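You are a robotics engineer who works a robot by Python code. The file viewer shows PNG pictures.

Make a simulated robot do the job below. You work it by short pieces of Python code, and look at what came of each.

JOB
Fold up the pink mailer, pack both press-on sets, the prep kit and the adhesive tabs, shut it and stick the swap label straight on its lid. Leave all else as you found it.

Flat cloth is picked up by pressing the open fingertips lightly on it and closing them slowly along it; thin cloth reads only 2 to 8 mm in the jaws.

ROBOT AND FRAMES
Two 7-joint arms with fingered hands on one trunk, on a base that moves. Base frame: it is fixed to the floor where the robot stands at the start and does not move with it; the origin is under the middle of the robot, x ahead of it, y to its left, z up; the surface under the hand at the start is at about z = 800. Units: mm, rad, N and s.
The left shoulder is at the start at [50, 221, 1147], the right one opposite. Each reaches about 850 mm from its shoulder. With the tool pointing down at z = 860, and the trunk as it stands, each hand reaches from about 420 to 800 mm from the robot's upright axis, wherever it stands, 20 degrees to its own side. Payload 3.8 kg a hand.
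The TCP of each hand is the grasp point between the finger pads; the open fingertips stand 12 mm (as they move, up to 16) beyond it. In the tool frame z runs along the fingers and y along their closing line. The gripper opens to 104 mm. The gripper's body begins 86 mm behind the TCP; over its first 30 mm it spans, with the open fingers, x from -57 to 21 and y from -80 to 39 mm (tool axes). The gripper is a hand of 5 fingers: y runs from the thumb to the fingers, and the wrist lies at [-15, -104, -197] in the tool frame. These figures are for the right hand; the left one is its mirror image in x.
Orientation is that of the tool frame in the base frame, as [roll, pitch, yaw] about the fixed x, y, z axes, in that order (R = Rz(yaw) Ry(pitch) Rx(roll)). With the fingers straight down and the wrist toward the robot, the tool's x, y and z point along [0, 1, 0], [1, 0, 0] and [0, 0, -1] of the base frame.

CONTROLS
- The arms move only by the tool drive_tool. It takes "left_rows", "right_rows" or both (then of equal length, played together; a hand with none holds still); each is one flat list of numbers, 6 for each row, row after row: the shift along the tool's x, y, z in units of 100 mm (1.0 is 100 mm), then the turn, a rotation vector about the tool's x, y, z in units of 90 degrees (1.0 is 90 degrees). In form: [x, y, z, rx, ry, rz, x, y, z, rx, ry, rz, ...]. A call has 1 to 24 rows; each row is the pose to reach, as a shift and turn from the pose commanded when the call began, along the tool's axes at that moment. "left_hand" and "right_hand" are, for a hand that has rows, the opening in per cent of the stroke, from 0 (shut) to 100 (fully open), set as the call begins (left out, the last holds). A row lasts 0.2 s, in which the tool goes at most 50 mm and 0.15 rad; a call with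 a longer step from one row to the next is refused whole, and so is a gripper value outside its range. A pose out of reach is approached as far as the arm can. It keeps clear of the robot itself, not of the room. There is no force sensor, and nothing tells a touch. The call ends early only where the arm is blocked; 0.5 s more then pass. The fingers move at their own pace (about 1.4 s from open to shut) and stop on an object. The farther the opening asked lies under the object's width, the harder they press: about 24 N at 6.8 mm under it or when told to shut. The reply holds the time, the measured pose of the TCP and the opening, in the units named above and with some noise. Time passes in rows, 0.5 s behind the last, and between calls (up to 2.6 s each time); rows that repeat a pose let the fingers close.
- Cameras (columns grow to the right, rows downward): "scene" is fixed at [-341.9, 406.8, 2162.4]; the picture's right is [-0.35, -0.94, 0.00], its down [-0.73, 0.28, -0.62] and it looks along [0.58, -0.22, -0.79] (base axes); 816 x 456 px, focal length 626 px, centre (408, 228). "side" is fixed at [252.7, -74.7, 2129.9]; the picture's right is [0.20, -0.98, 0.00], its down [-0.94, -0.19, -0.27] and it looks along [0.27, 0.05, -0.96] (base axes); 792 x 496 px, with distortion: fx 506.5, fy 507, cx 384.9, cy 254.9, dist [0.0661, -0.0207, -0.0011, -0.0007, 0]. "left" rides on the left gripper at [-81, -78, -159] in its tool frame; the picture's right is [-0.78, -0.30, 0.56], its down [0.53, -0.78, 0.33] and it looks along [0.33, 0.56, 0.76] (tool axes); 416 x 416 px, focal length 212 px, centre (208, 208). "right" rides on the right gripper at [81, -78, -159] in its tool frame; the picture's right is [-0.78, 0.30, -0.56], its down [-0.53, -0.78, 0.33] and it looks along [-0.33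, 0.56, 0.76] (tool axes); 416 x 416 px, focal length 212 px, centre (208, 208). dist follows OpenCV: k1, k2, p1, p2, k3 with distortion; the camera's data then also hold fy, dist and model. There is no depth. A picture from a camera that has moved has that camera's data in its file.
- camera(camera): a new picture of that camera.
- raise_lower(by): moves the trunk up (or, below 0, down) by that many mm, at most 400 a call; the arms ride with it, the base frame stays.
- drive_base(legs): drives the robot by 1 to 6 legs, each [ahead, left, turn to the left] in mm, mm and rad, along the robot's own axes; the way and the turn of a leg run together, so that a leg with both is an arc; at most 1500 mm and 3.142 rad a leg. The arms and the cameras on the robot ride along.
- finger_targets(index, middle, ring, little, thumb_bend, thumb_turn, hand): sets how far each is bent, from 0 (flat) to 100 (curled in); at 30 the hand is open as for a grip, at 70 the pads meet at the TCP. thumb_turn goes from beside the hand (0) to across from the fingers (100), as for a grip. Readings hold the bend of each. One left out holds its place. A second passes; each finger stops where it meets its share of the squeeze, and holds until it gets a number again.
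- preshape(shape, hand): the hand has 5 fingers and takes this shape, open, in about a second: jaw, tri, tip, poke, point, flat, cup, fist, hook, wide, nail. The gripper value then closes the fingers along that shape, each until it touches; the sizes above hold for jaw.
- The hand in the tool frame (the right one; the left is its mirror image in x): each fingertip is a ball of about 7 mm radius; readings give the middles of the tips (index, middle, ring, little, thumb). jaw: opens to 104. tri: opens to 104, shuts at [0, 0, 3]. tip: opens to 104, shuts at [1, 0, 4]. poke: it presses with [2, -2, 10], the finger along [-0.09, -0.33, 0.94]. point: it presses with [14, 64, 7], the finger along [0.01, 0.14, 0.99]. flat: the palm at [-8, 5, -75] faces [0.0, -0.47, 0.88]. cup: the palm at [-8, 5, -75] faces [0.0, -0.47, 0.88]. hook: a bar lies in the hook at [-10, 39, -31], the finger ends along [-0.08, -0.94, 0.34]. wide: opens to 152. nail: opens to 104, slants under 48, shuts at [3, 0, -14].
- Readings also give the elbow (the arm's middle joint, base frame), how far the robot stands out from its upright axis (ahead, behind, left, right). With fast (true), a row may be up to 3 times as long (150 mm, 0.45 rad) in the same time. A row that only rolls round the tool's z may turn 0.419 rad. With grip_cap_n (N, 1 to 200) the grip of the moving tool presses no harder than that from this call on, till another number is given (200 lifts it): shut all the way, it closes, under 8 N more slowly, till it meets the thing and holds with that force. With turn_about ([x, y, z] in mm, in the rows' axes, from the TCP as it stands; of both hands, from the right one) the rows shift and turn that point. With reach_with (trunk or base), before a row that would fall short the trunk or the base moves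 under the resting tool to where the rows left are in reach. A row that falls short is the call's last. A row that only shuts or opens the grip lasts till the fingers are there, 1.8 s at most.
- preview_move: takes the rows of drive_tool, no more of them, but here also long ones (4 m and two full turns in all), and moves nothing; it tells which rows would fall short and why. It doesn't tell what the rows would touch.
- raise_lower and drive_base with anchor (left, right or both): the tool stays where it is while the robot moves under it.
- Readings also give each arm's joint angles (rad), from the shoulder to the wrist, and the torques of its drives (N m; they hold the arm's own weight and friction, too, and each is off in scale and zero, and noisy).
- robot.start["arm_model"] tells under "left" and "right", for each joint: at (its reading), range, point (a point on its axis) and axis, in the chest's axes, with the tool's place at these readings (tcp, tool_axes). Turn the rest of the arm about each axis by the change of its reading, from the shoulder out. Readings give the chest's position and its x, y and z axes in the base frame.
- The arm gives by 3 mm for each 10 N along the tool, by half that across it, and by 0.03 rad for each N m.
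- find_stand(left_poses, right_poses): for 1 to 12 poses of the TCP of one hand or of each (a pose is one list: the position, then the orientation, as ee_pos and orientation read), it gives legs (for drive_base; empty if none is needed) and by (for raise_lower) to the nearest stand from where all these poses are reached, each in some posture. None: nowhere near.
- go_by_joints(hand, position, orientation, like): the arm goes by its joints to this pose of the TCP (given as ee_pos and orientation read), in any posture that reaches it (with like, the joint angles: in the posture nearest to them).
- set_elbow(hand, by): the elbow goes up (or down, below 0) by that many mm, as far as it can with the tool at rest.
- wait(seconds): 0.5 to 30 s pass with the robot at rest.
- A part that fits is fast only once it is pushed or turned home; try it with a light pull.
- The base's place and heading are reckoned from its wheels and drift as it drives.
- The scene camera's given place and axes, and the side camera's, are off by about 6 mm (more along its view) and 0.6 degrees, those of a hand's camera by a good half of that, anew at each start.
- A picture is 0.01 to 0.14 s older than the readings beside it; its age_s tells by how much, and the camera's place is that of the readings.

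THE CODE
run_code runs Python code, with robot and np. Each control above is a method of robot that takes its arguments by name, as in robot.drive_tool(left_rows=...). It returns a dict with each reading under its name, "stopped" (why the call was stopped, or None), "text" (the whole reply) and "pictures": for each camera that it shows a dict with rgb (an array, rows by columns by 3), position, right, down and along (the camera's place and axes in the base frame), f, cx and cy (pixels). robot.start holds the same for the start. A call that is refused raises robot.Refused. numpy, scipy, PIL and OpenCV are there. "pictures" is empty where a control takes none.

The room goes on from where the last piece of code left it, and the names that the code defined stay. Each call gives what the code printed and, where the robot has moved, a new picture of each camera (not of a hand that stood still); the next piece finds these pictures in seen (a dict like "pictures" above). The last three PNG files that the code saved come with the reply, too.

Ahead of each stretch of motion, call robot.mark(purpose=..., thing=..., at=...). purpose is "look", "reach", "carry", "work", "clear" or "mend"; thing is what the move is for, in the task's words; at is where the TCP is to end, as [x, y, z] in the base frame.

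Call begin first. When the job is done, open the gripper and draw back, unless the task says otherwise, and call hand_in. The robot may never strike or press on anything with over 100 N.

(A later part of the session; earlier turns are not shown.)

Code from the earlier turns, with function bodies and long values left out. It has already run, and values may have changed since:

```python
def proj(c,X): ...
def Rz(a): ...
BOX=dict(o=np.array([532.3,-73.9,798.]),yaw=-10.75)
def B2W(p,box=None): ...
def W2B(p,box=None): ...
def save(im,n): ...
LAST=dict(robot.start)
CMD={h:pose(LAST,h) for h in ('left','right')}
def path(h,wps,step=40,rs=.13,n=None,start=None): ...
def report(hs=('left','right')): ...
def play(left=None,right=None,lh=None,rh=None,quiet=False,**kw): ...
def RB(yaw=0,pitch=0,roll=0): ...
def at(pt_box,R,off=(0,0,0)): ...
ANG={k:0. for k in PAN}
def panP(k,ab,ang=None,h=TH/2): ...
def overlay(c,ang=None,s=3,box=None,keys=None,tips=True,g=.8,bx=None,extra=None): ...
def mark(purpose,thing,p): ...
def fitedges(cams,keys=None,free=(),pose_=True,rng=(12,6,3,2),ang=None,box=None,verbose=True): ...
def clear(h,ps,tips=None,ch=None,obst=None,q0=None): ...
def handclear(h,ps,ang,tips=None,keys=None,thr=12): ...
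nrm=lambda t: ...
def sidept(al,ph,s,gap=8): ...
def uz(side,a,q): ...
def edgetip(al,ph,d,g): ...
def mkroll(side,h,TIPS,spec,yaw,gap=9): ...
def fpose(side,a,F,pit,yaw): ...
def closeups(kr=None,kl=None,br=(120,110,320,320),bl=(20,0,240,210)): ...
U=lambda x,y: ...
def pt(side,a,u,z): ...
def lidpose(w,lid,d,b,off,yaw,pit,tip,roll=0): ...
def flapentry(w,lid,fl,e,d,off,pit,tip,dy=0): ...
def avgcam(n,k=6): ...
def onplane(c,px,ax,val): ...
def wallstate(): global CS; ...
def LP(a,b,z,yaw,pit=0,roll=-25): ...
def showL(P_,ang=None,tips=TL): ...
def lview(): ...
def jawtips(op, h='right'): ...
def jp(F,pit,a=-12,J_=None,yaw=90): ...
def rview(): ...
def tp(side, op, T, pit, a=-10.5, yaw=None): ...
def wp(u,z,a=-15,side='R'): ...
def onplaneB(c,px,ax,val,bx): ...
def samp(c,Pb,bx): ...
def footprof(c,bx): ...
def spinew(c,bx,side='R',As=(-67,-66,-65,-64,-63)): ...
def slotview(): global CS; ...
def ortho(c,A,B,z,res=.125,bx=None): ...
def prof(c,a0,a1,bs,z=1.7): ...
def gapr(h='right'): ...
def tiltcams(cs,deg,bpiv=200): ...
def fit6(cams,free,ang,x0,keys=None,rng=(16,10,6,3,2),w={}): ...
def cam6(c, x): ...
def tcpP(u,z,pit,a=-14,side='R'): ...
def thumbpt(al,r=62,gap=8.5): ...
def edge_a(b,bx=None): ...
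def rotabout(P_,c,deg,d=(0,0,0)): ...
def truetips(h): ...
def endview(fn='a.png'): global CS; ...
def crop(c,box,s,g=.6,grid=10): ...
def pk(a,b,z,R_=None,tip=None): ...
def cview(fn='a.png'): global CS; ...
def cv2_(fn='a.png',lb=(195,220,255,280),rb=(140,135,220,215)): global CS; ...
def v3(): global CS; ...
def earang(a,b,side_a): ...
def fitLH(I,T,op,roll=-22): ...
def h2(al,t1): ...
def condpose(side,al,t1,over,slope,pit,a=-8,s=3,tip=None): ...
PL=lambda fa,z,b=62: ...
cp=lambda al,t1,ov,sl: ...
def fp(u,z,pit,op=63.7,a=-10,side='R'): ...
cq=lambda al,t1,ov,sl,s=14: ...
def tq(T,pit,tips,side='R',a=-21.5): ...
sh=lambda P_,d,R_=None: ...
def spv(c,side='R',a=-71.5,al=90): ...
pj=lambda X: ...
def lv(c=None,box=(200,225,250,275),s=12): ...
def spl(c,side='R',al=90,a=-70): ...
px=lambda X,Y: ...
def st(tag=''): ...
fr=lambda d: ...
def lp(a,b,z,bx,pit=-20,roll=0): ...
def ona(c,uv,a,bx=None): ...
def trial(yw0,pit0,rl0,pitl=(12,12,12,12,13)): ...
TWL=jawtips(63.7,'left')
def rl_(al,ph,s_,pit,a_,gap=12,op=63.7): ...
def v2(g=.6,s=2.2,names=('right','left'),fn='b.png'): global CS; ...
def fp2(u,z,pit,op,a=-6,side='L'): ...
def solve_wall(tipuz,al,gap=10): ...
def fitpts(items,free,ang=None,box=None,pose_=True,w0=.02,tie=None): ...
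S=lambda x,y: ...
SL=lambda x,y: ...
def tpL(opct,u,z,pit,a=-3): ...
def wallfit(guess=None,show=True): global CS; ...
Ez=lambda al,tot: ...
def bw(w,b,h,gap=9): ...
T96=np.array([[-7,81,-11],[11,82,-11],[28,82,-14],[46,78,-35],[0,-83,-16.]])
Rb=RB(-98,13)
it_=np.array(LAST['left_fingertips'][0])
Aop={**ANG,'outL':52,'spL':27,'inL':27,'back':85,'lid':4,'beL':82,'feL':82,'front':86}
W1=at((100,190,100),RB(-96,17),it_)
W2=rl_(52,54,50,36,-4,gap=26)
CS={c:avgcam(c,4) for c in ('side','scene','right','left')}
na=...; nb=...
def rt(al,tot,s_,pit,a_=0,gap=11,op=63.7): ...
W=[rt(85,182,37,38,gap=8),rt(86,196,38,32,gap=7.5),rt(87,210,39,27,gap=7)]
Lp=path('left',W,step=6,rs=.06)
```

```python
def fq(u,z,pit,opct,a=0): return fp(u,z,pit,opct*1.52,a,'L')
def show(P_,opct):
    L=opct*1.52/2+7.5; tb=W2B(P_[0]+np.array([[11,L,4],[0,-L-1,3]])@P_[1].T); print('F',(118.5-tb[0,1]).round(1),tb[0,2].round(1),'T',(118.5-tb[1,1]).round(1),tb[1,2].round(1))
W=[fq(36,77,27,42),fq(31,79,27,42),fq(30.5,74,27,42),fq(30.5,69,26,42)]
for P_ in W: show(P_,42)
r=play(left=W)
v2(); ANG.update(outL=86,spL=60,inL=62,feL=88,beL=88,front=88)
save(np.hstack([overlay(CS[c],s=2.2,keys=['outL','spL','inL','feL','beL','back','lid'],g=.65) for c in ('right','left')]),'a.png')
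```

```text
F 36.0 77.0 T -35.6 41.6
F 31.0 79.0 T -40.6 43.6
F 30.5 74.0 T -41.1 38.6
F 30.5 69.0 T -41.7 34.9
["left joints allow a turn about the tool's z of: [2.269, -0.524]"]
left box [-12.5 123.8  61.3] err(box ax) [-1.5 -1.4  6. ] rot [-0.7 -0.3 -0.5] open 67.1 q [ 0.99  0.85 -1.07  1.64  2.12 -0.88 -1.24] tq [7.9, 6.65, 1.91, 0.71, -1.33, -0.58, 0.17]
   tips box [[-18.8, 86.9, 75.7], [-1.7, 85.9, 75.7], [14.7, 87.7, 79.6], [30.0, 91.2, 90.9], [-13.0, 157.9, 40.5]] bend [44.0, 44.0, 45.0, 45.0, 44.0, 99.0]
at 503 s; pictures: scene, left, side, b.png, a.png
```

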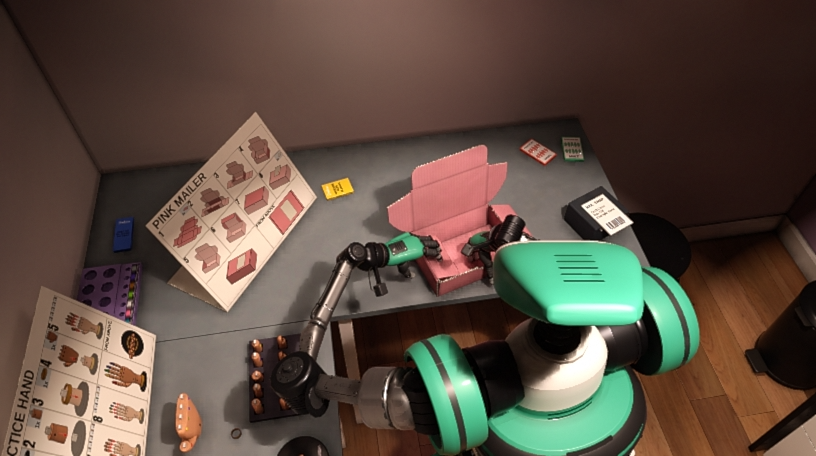

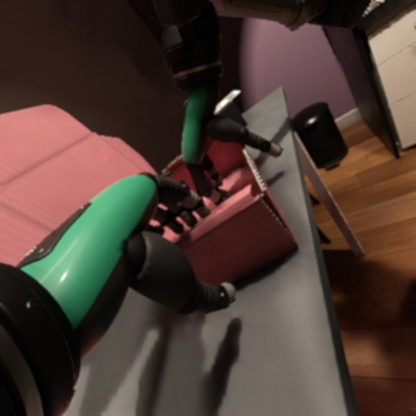

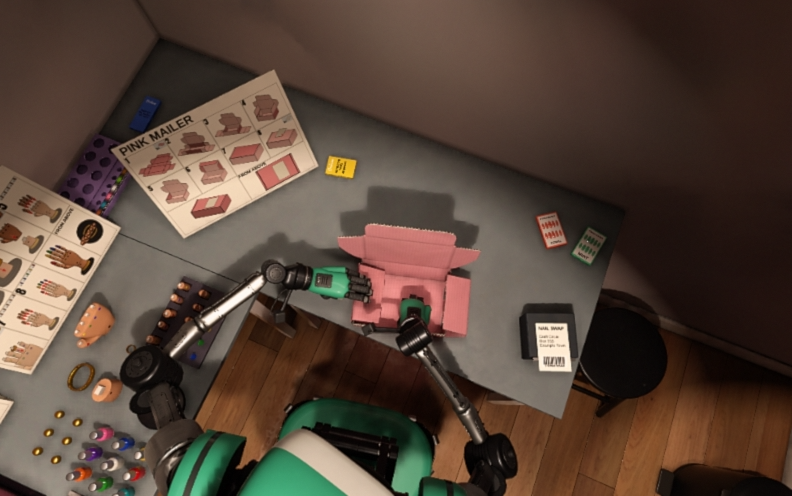

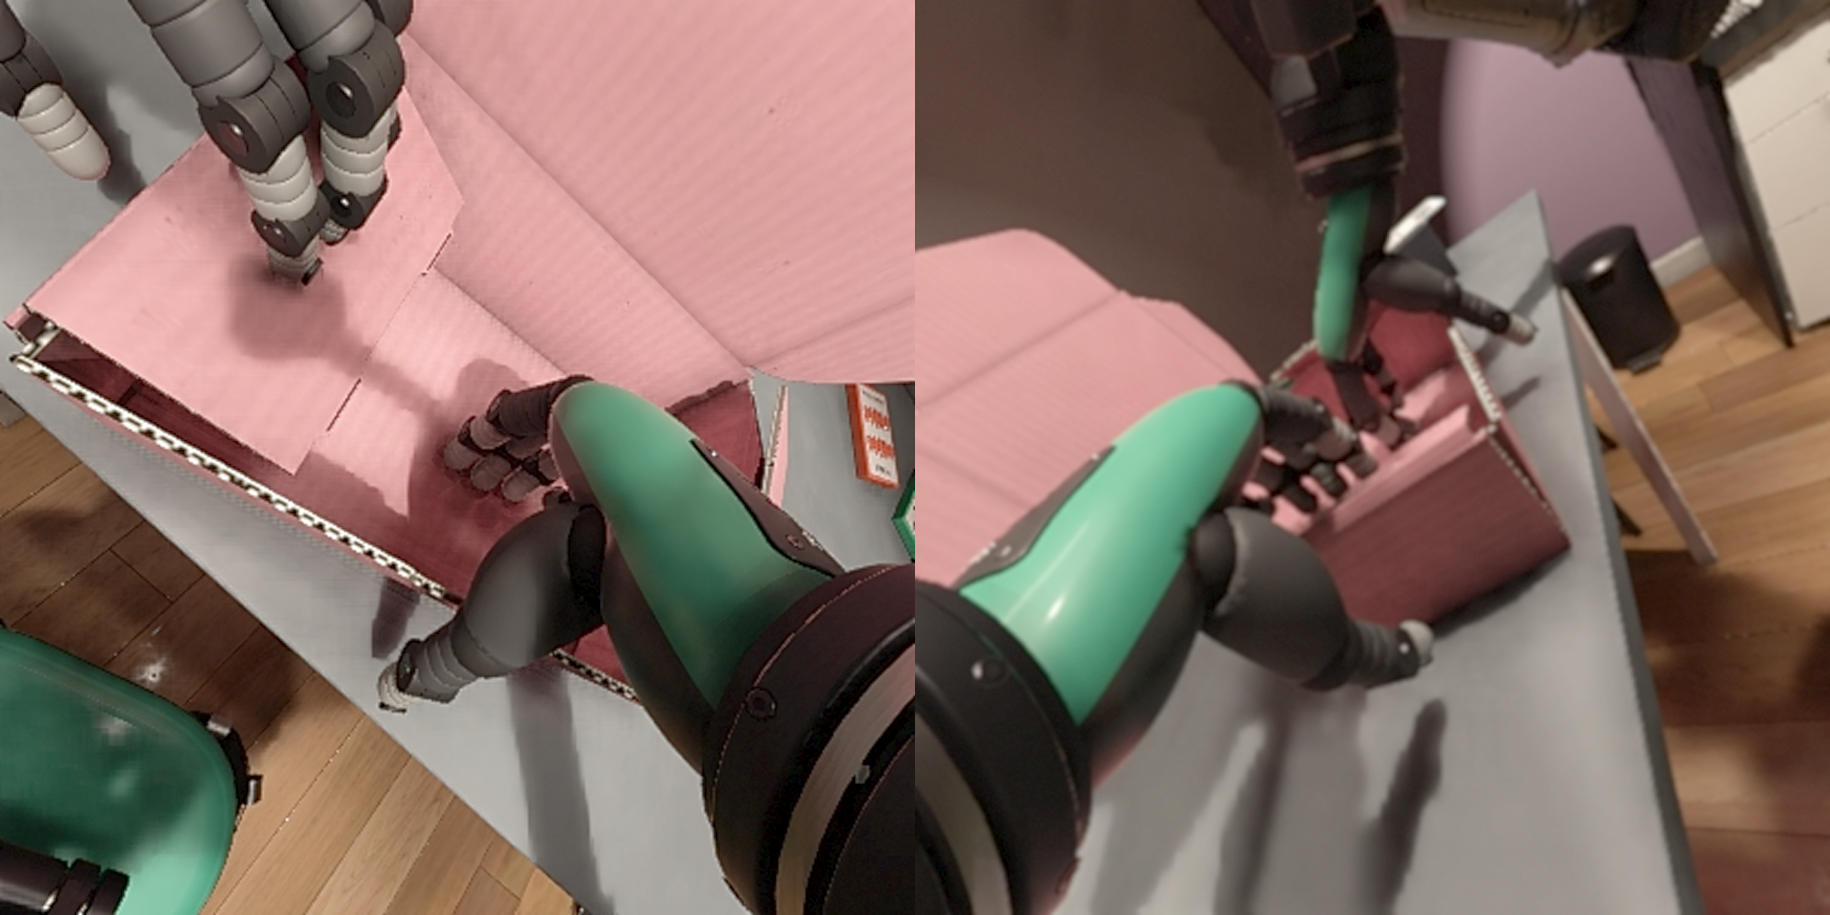

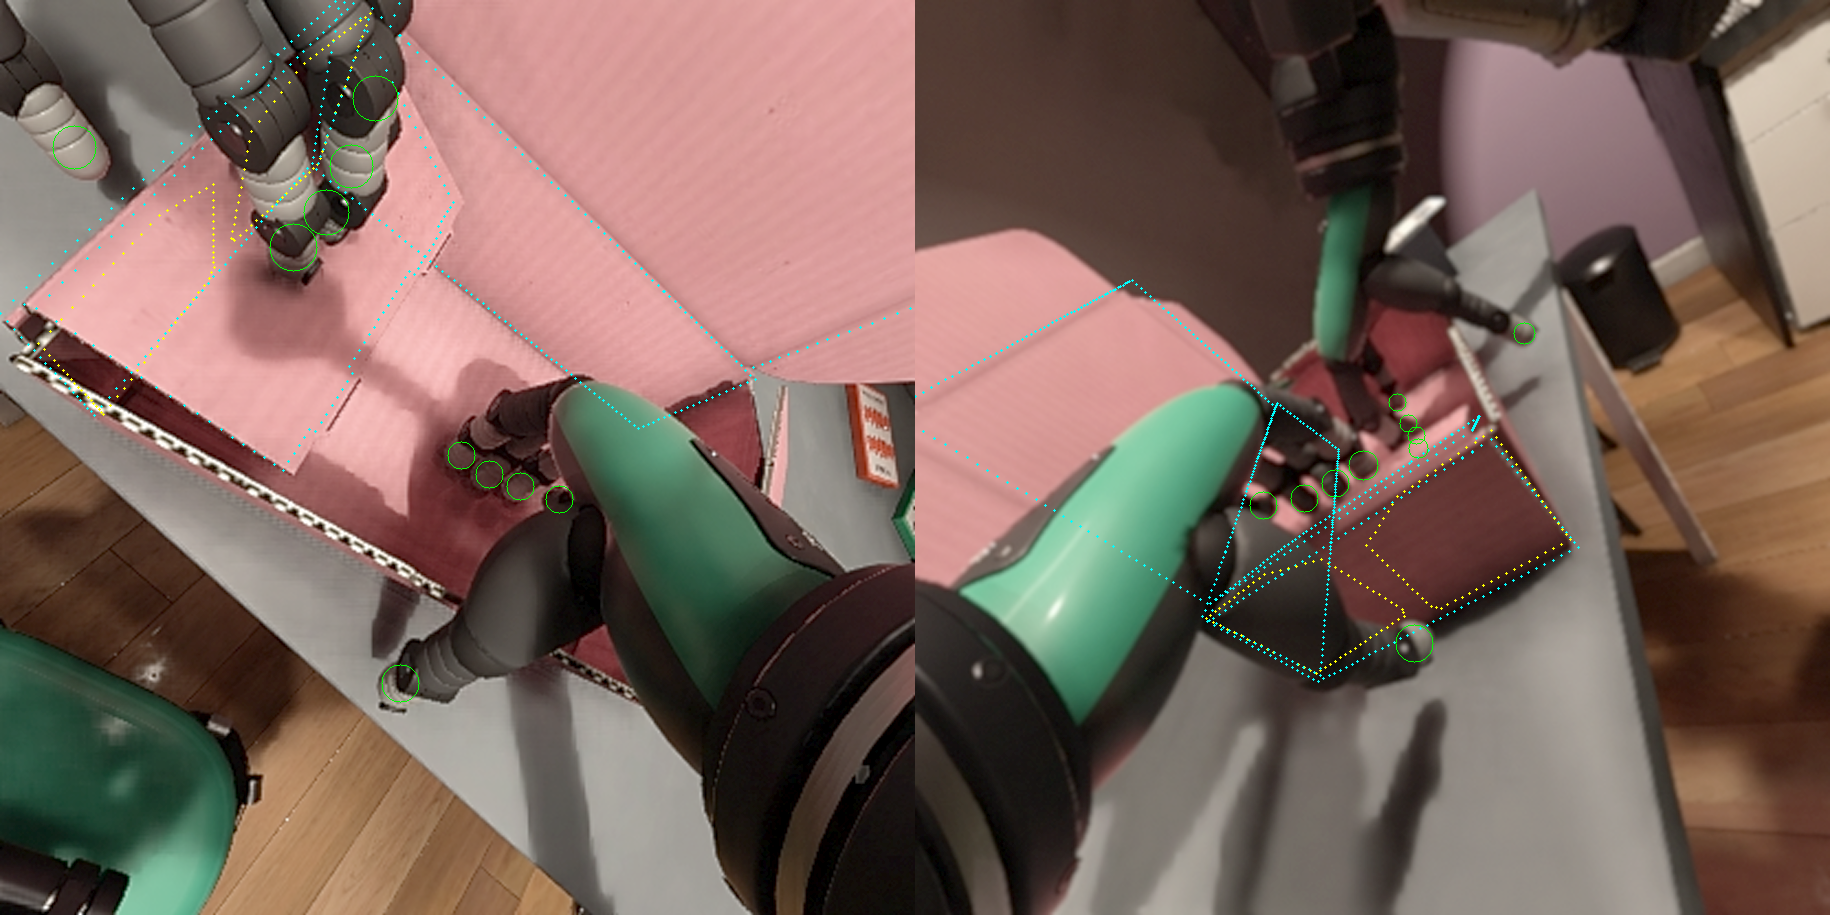

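```python
cs,cc,cR,cL=avgcam('side',10),avgcam('scene',10),avgcam('right',6),avgcam('left',6)
ANG.update(outL=88,spL=56,inL=60)
save(np.hstack([crop(cs,(340,245,400,335),10,.7),crop(cc,(400,210,470,300),10,.6),overlay(cs,s=10,box=(340,245,400,335),tips=False)]),'a.png')
save(np.hstack([crop(cR,(0,125,70,215),10,.45),crop(cR,(110,0,220,90),10,.45)]),'b.png')
report()
```

```text
left box [-12.5 123.8  61.3] err(box ax) [-1.5 -1.4  6. ] rot [-0.7 -0.3 -0.5] open 67.1 q [ 0.99  0.85 -1.07  1.64  2.12 -0.88 -1.24] tq [7.9, 6.65, 1.91, 0.71, -1.33, -0.58, 0.17]
   tips box [[-18.8, 86.9, 75.7], [-1.7, 85.9, 75.7], [14.7, 87.7, 79.6], [30.0, 91.2, 90.9], [-13.0, 157.9, 40.5]] bend [44.0, 44.0, 45.0, 45.0, 44.0, 99.0]
right box [-59.6 -15.3  26.1] err(box ax) [2.2 0.7 6.3] rot [ 1.3 -2.2  0.3] open 86.2 q [ 0.56  0.43 -0.65  2.04  0.37 -1.71  0.71] tq [1.77, 2.53, 0.37, -0.27, 1.07, -1.27, -0.12]
   tips box [[-15.3, -9.5, 12.6], [-15.4, -27.1, 12.5], [-13.1, -43.2, 16.1], [-14.1, -57.7, 29.3], [-112.6, -17.3, 33.7]] bend [40.0, 40.0, 39.0, 43.0, 33.0, 100.0]
at 503 s; pictures: a.png, b.png
```

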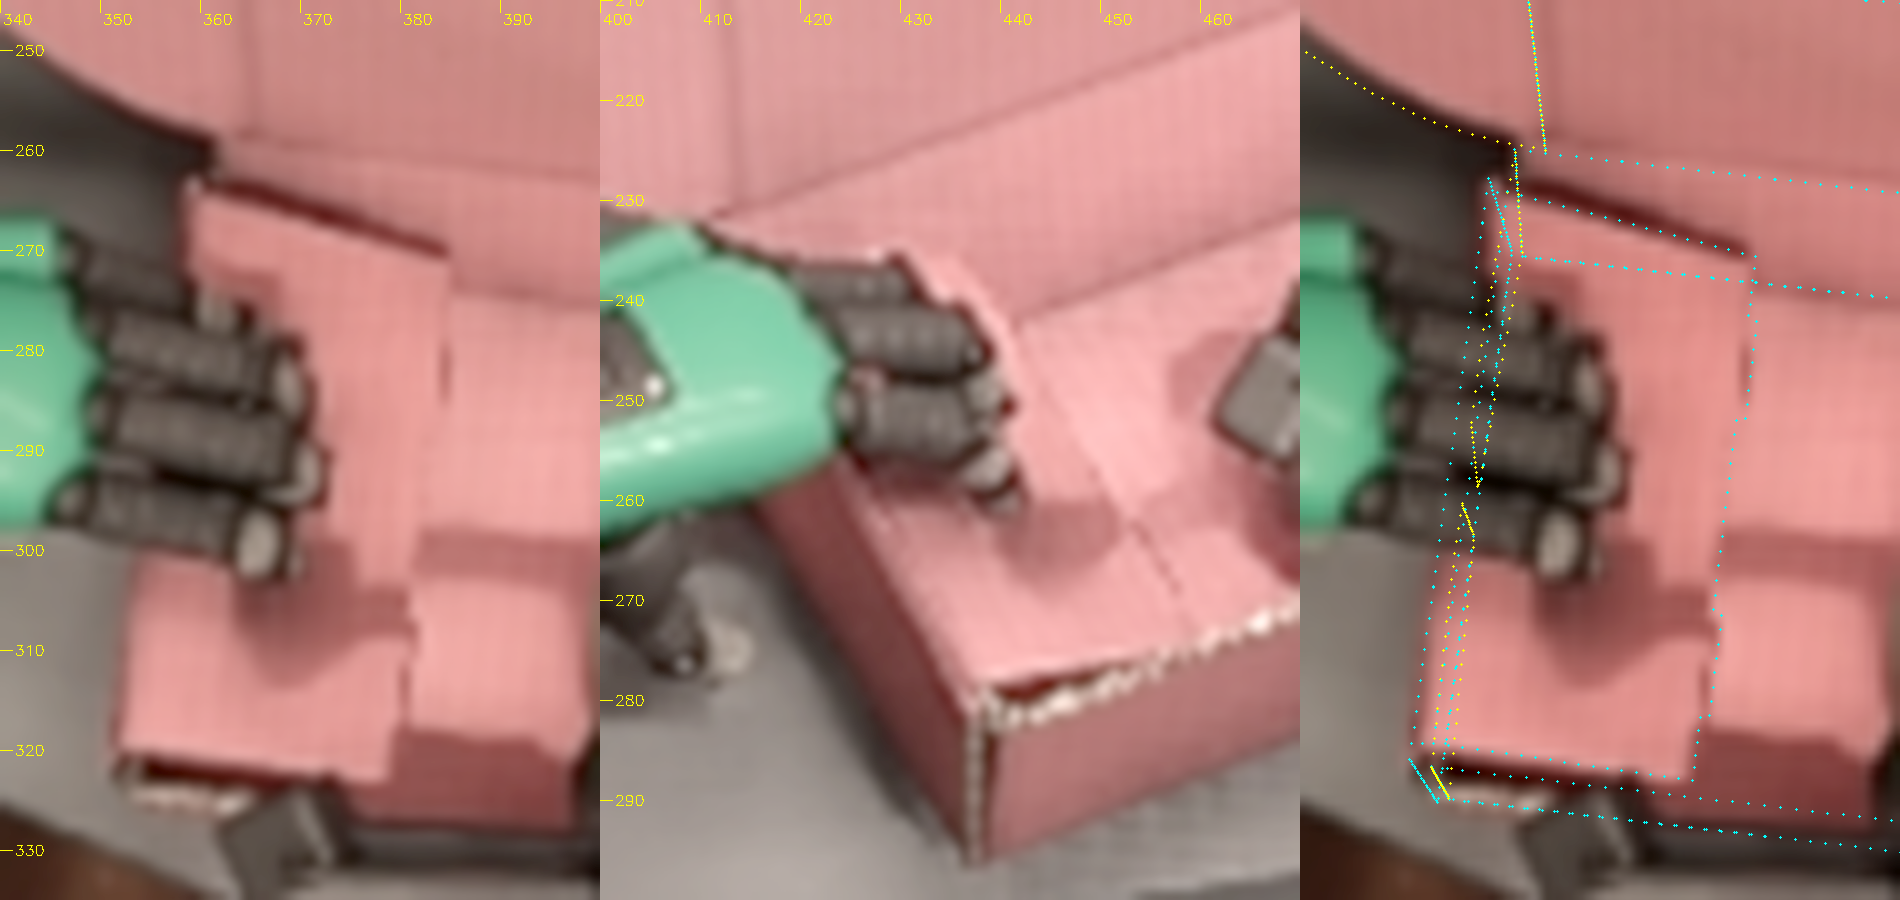

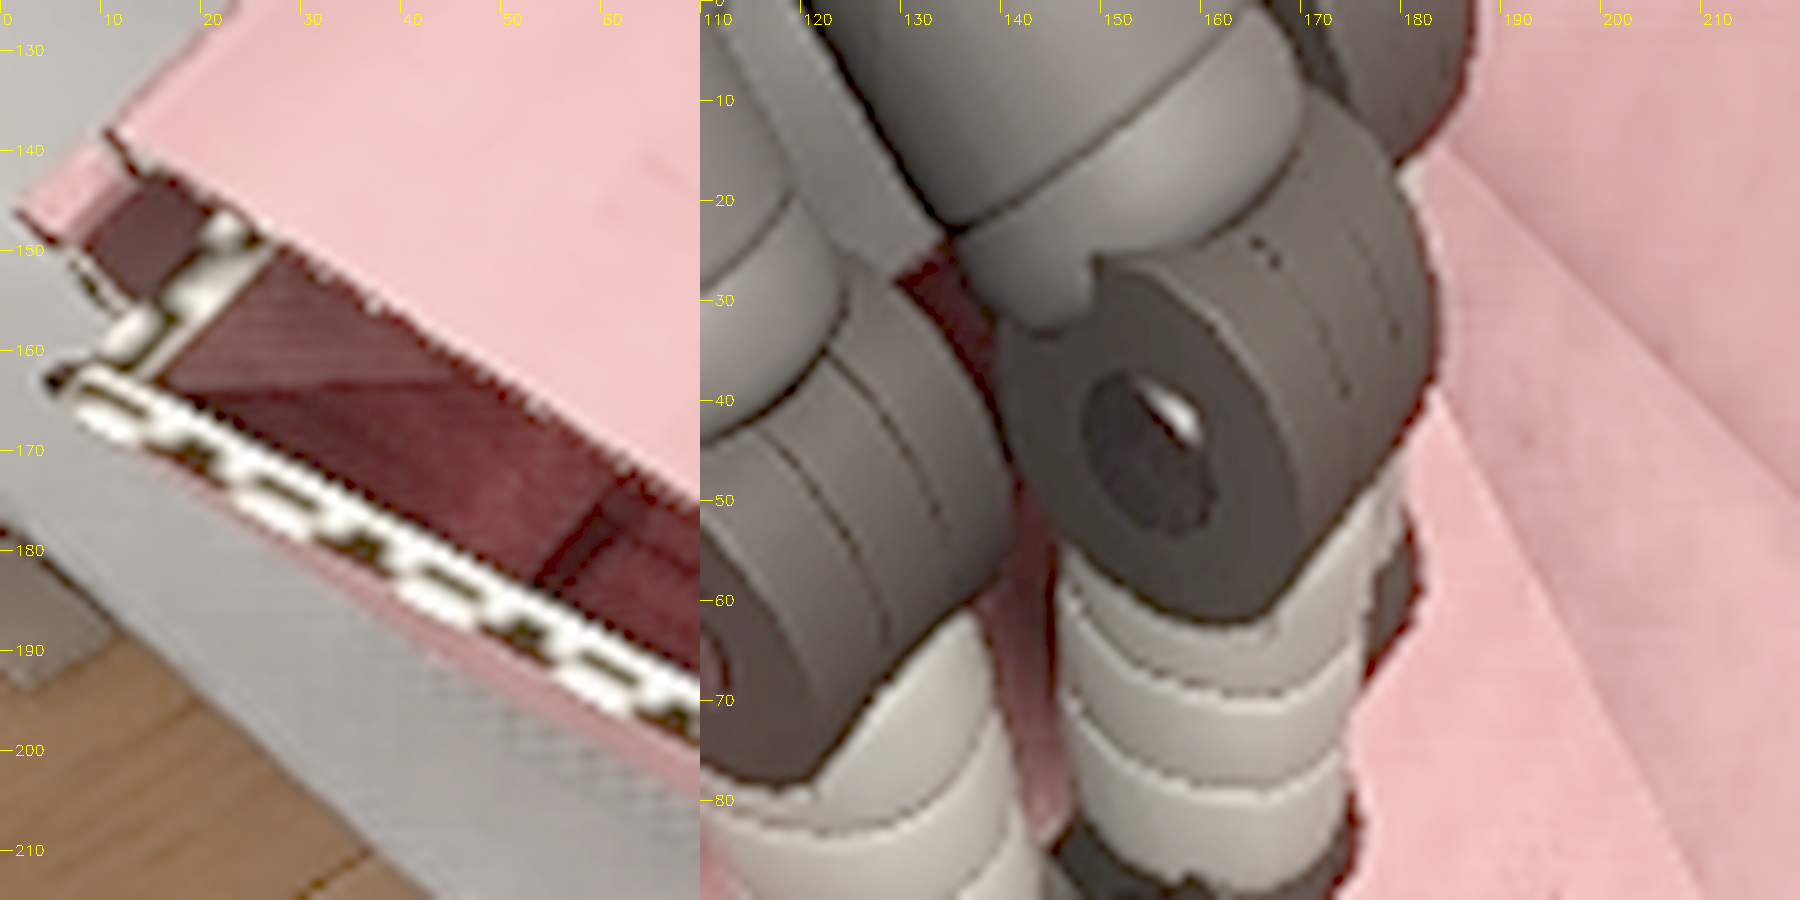

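```python
P1_=fq(38,66,24,34); P2_=fq(41.5,60,21,26); show(P1_,34); show(P2_,26)
r=play(left=path('left',[P1_],n=2),lh=34)
r=play(left=path('left',[P2_],n=3),lh=26)
v2(); ANG.update(outL=89,spL=60,inL=66)
save(np.hstack([overlay(CS[c],s=2.2,keys=['outL','spL','inL','feL','beL','back','lid'],g=.65) for c in ('right','left')]),'a.png')
```

```text
F 38.0 66.0 T -24.2 39.4
F 41.5 60.0 T -10.7 41.0
["left joints allow a turn about the tool's z of: [2.269, -0.524]"]
left box [-11.8 112.6  58.3] err(box ax) [-0.8 -0.   2.2] rot [-0.2 -0.3 -0.4] open 57.8 q [ 1.02  0.83 -1.11  1.64  2.05 -0.87 -1.16] tq [10.37, 4.14, 2.72, 3.36, -0.3, -0.26, 0.23]
   tips box [[-18.1, 75.1, 71.1], [-1.0, 74.1, 71.1], [15.5, 77.7, 74.4], [30.7, 83.5, 84.7], [-11.7, 139.9, 44.0]] bend [45.0, 45.0, 47.0, 49.0, 51.0, 100.0]
["left joints allow a turn about the tool's z of: [2.269, -0.524]"]
left box [-12.  104.3  55.4] err(box ax) [-1.   0.4  1.4] rot [-0.3 -0.2 -0.1] open 57.0 q [ 1.07  0.8  -1.15  1.65  1.98 -0.86 -1.08] tq [10.17, 3.64, 2.88, 2.4, -0.4, -0.35, 0.21]
   tips box [[-17.7, 67.2, 65.7], [-0.9, 65.3, 66.1], [15.3, 69.9, 69.3], [30.8, 74.1, 80.1], [-12.1, 132.3, 42.5]] bend [45.0, 45.0, 48.0, 49.0, 51.0, 100.0]
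at 509 s; pictures: scene, left, side, b.png, a.png
```

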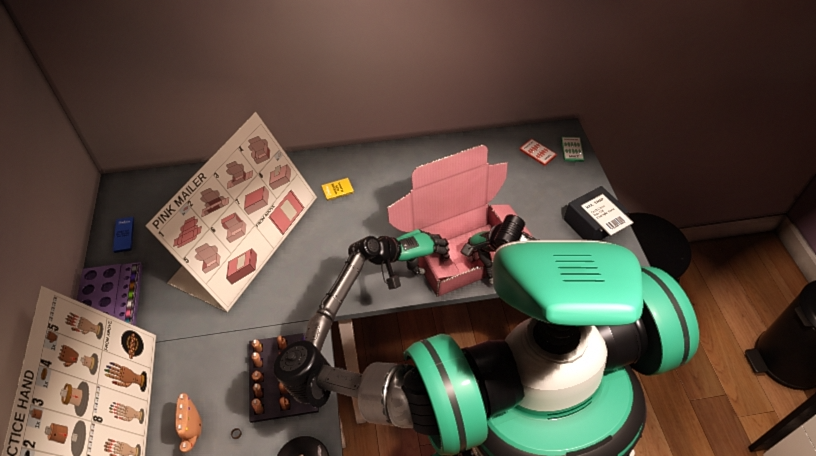

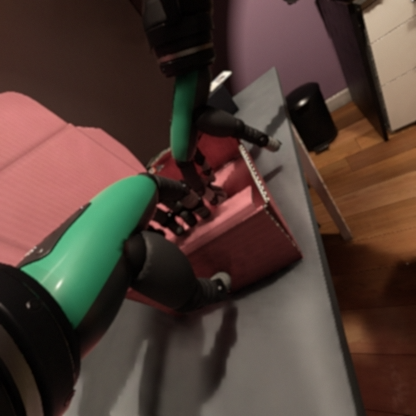

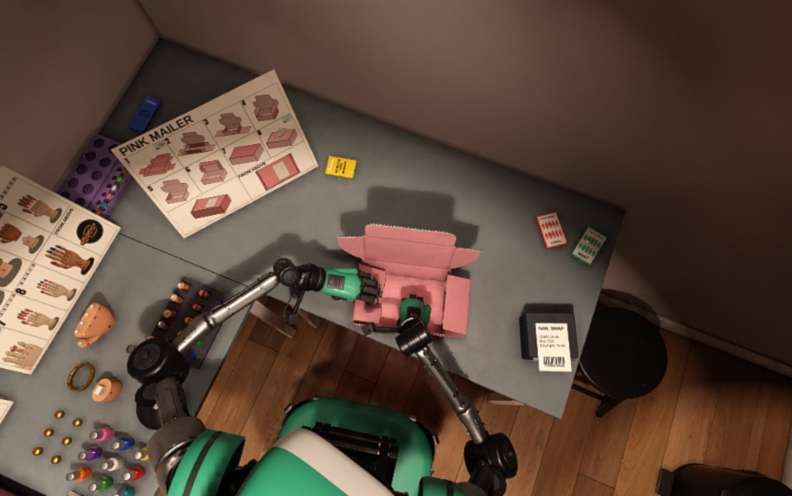

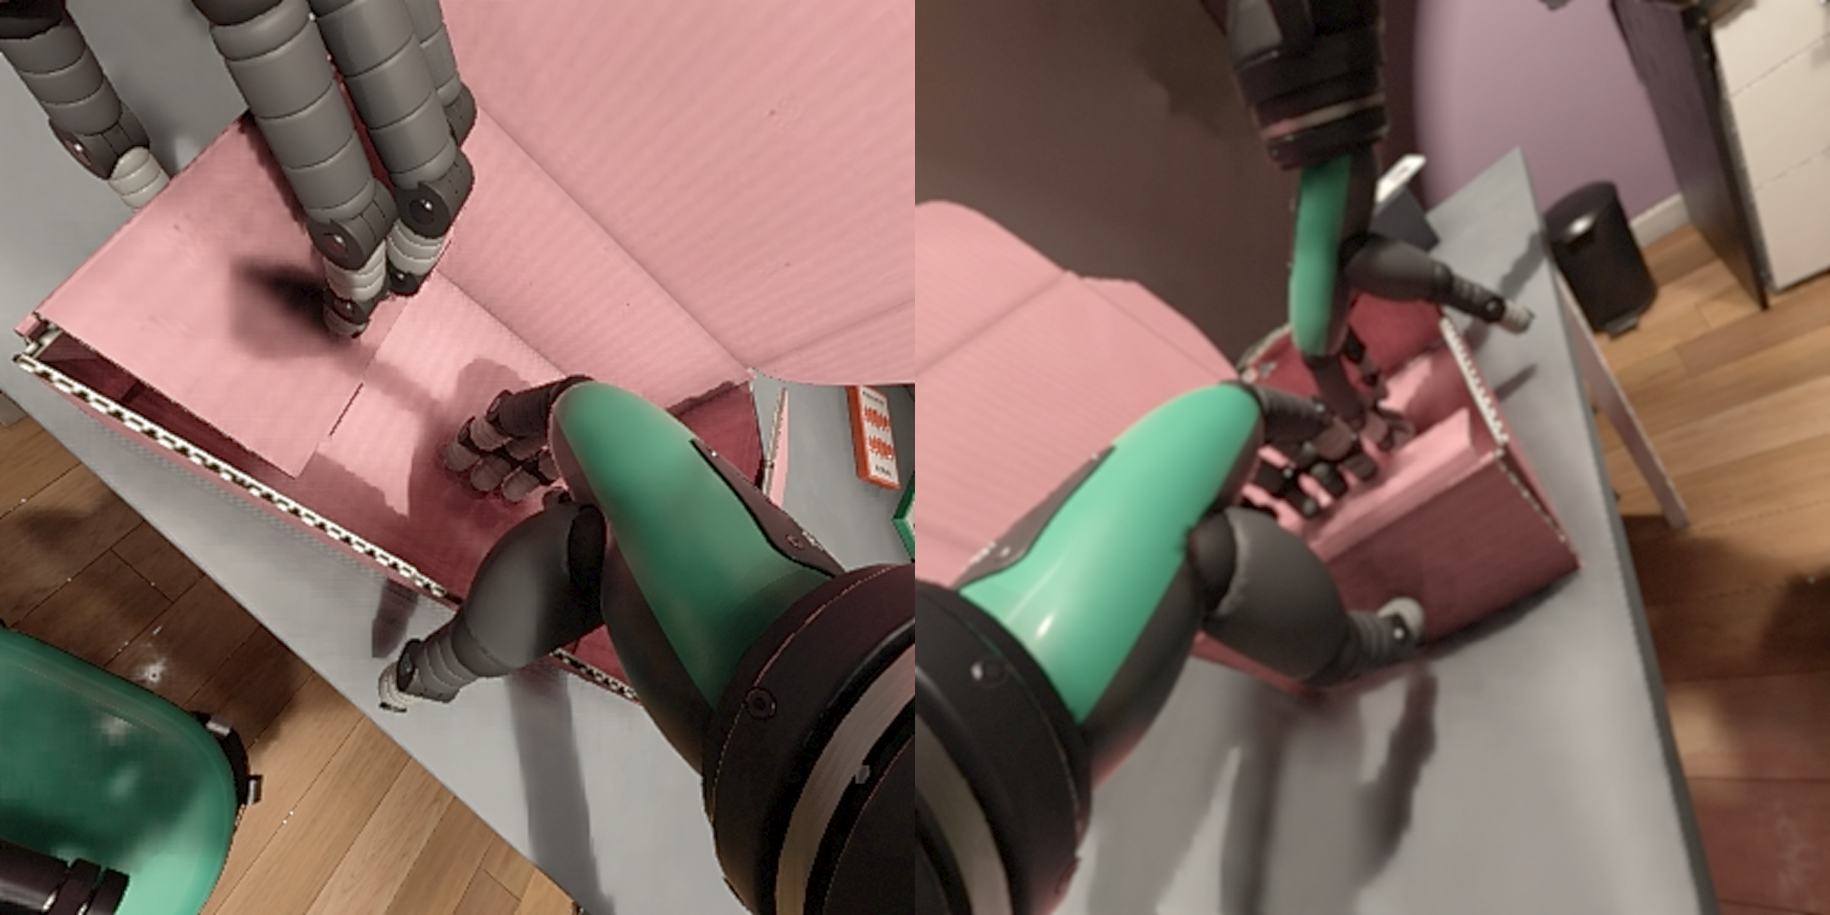

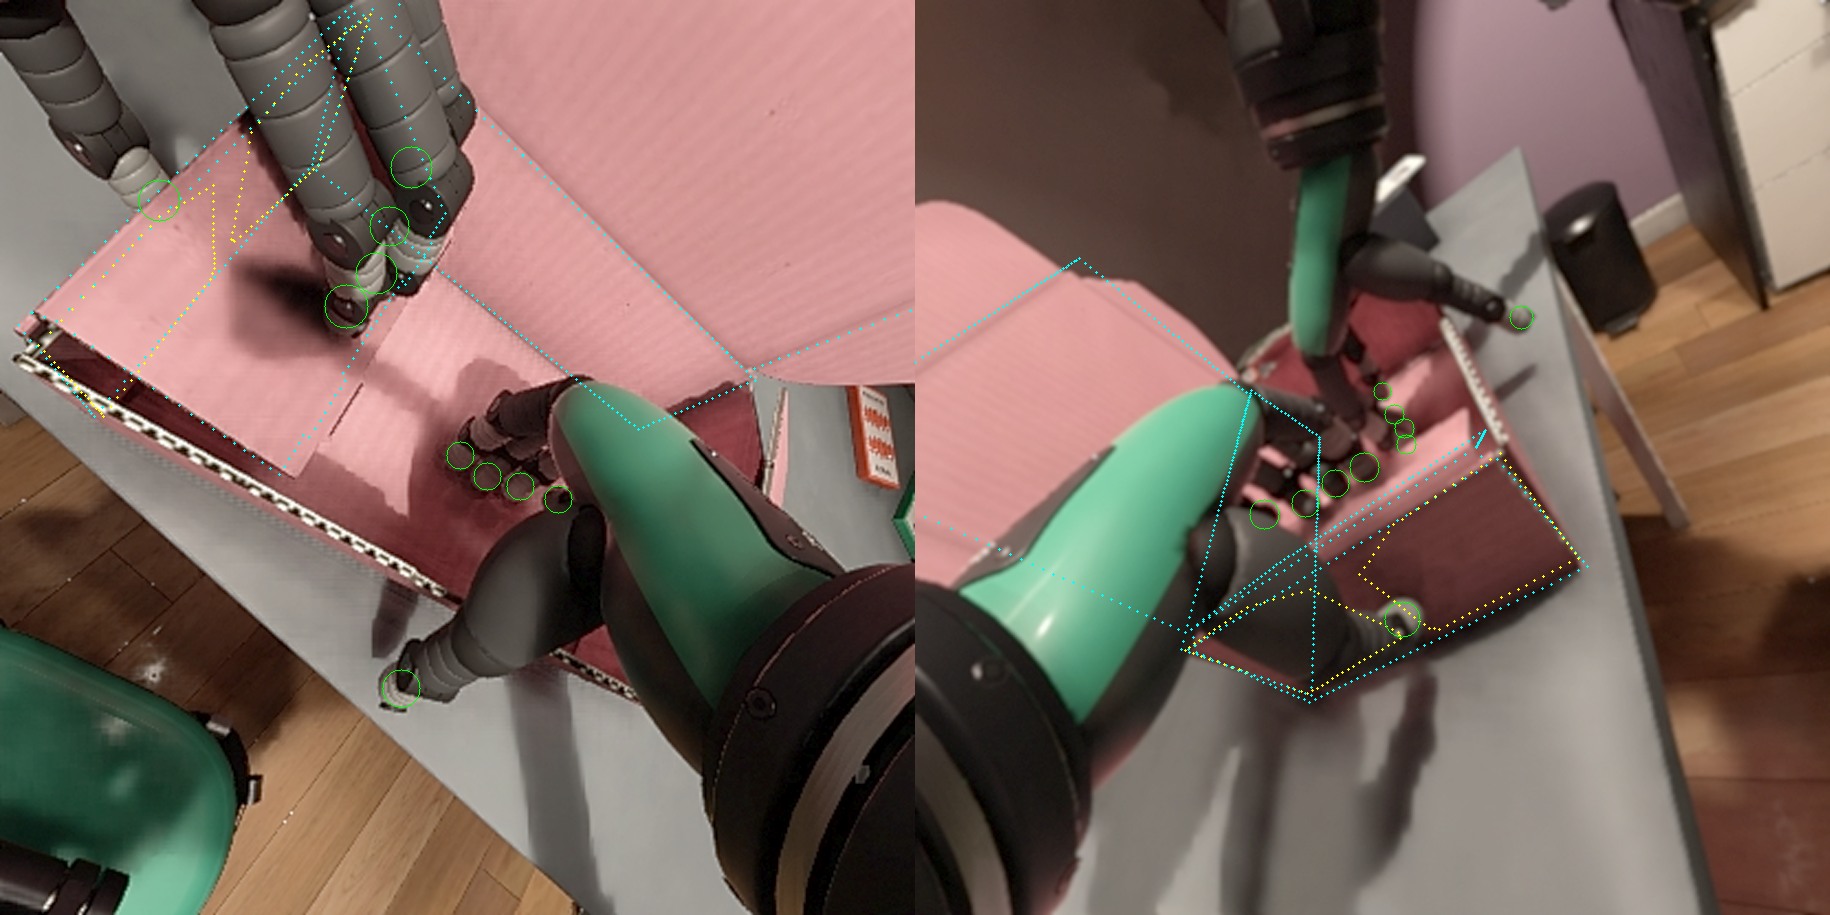

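```python
TL=np.array(LAST['left_fingertips']); print(TL)
thc=W2B(CMD['left'][0]+CMD['left'][1]@TL[4]); print(thc)
P_=at(thc+[0,3,-2],RB(-90,12),TL[4]); print(W2B(P_[0]+TL@P_[1].T).round(1))
r=play(left=path('left',[P_],n=3))
v2(); ANG.update(outL=89,spL=60,inL=68)
save(np.hstack([overlay(CS[c],s=2.2,keys=['outL','spL','inL','feL','beL','back','lid'],g=.65) for c in ('right','left')]),'a.png')
```

```text
[[ -5.6  38.3   3.8]
 [ 11.2  40.2   4.2]
 [ 27.4  37.   -0.4]
 [ 42.9  37.  -12. ]
 [ -0.2 -30.8   1.8]]
[-11.2        131.99208905  41.24703379]
[[-16.6  67.   51.7]
 [  0.2  65.   51.7]
 [ 16.4  69.1  55.5]
 [ 31.9  71.5  66.8]
 [-11.2 135.   39.2]]
["left joints allow a turn about the tool's z of: [2.443, -3.316]"]
left box [-12.4 103.8  55.9] err(box ax) [-1.4 -1.4  8.5] rot [-1.2 -0.7 -0.2] open 58.0 q [ 1.17  0.78 -1.23  1.67  1.83 -0.9  -0.9 ] tq [7.04, 5.27, -2.02, 0.29, -1.73, -1.43, 0.21]
   tips box [[-18.5, 63.5, 60.8], [-1.0, 62.0, 62.5], [14.9, 67.8, 65.0], [30.2, 70.4, 76.5], [-12.4, 133.4, 47.1]] bend [45.0, 44.0, 48.0, 49.0, 51.0, 100.0]
at 517 s; pictures: scene, left, side, b.png, a.png
```

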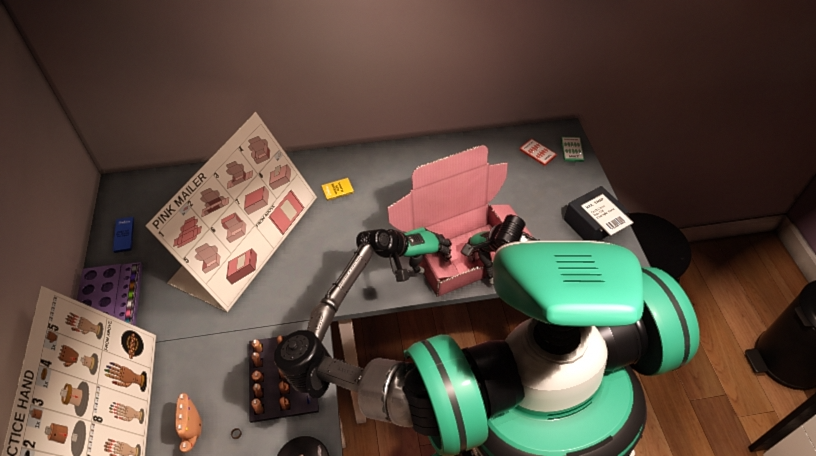

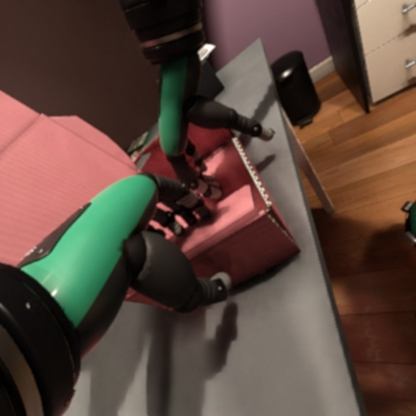

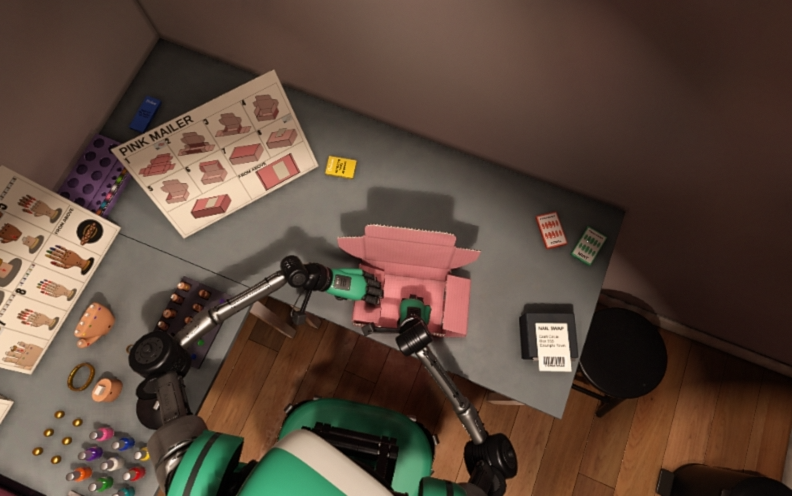

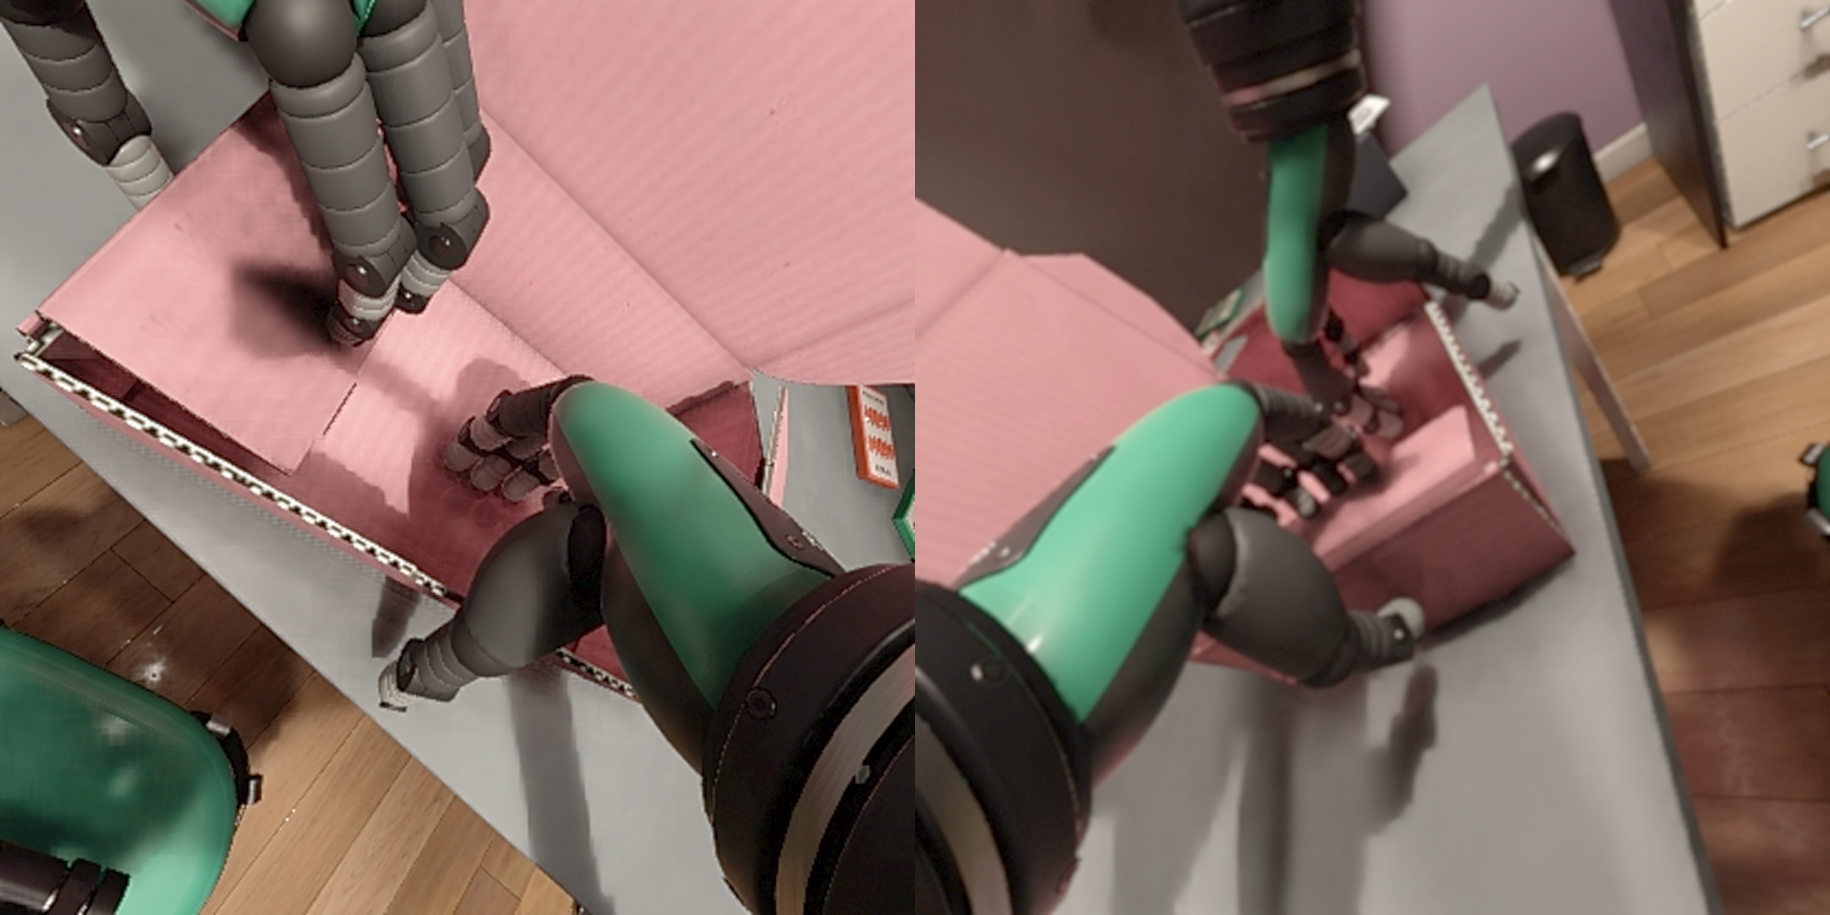

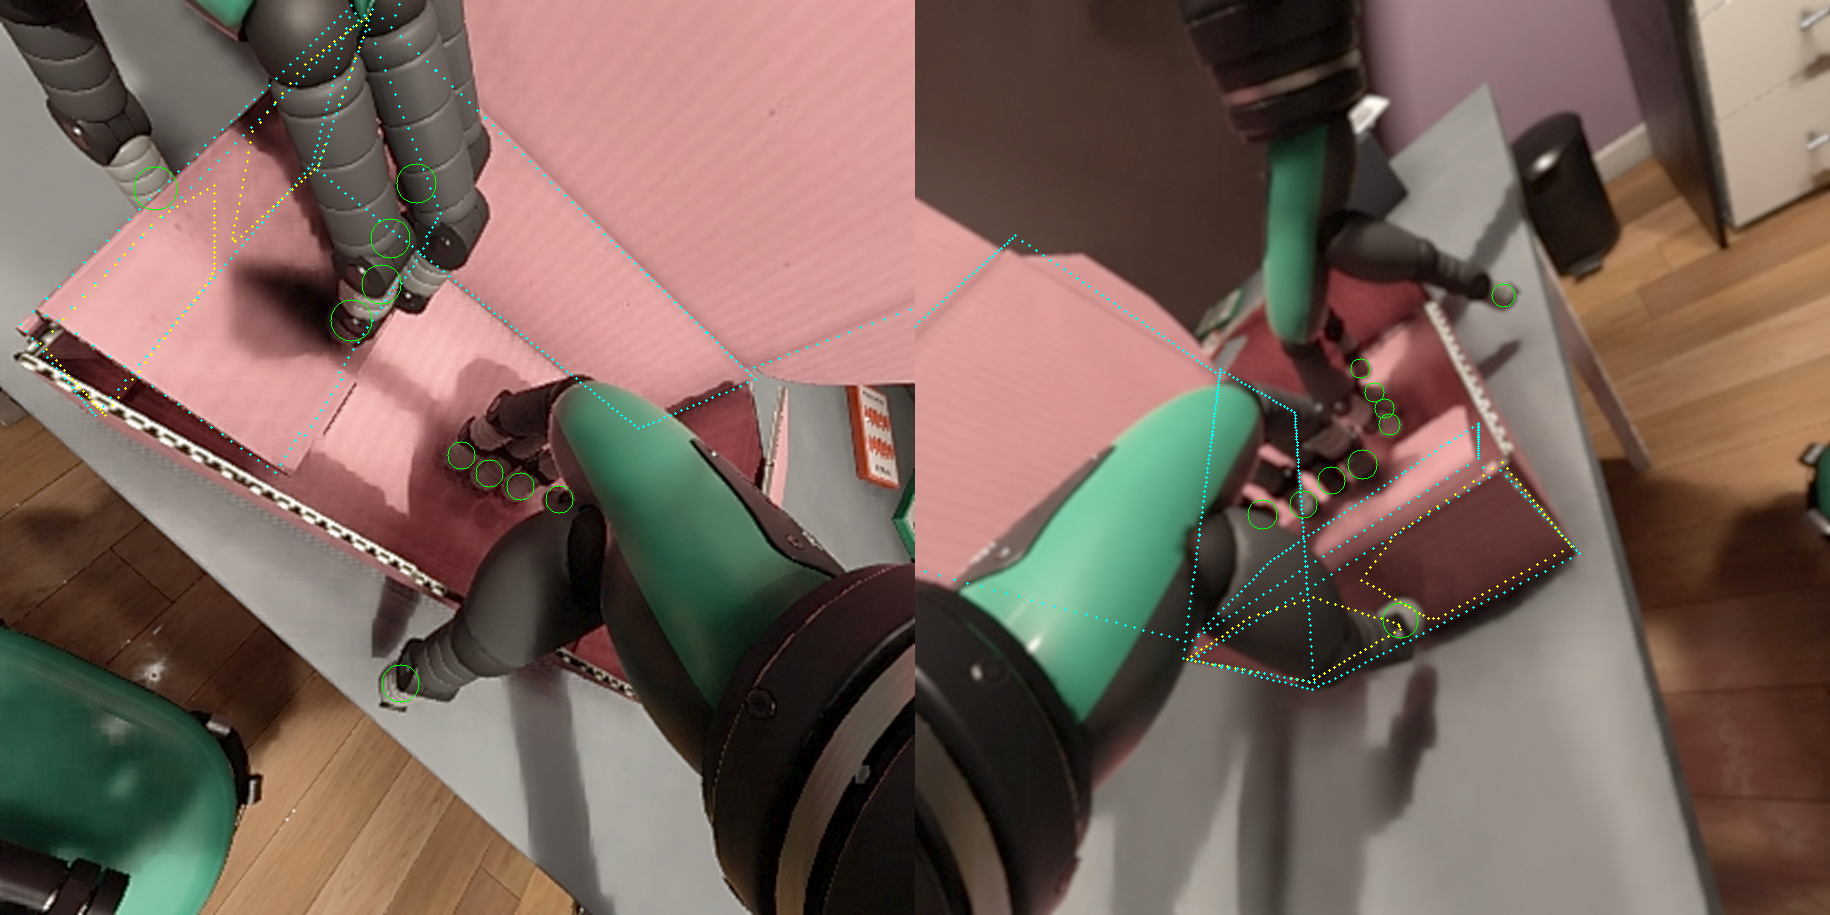

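```python
cR=avgcam('right',10); cL=avgcam('left',10)
def pts(c,ang):
    out={}
    for nm,k,p in (('h1','outL',(-75.5,192)),('s1','spL',(-71.5,192)),('h2','inL',(-71.5,199)),('fc','inL',(-69,269.5))):
        out[nm]=proj(c,B2W(panP(k,np.array([p],float),ang)))[0].round(1).tolist()
    return out
for t1 in (20,30,45,60,75): print(t1,pts(cR,{**ANG,'outL':90,'spL':t1,'inL':119-t1}),pts(cL,{**ANG,'outL':90,'spL':t1,'inL':119-t1}))
save(np.hstack([crop(cR,(0,130,40,175),20,.5,5),crop(cL,(240,190,285,235),20,.6,5)]),'a.png')
```

```text
20 {'h1': [12.1, 149.0], 's1': [18.3, 143.0], 'h2': [19.4, 139.9], 'fc': [131.1, 214.3]} {'h1': [265.5, 212.5], 's1': [260.6, 215.5], 'h2': [255.0, 208.5], 'fc': [249.5, 184.5]}
30 {'h1': [12.1, 149.0], 's1': [18.3, 143.0], 'h2': [22.3, 141.8], 'fc': [132.4, 215.2]} {'h1': [265.5, 212.5], 's1': [260.6, 215.5], 'h2': [254.8, 207.8], 'fc': [249.5, 184.2]}
45 {'h1': [12.1, 149.0], 's1': [18.3, 143.0], 'h2': [26.2, 144.8], 'fc': [134.0, 216.4]} {'h1': [265.5, 212.5], 's1': [260.6, 215.5], 'h2': [254.9, 207.2], 'fc': [249.6, 183.9]}
60 {'h1': [12.1, 149.0], 's1': [18.3, 143.0], 'h2': [29.5, 147.5], 'fc': [135.1, 217.5]} {'h1': [265.5, 212.5], 's1': [260.6, 215.5], 'h2': [255.4, 207.2], 'fc': [249.9, 184.1]}
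75 {'h1': [12.1, 149.0], 's1': [18.3, 143.0], 'h2': [31.9, 149.8], 'fc': [135.6, 218.3]} {'h1': [265.5, 212.5], 's1': [260.6, 215.5], 'h2': [256.2, 207.7], 'fc': [250.5, 184.6]}
at 539 s; pictures: a.png
```

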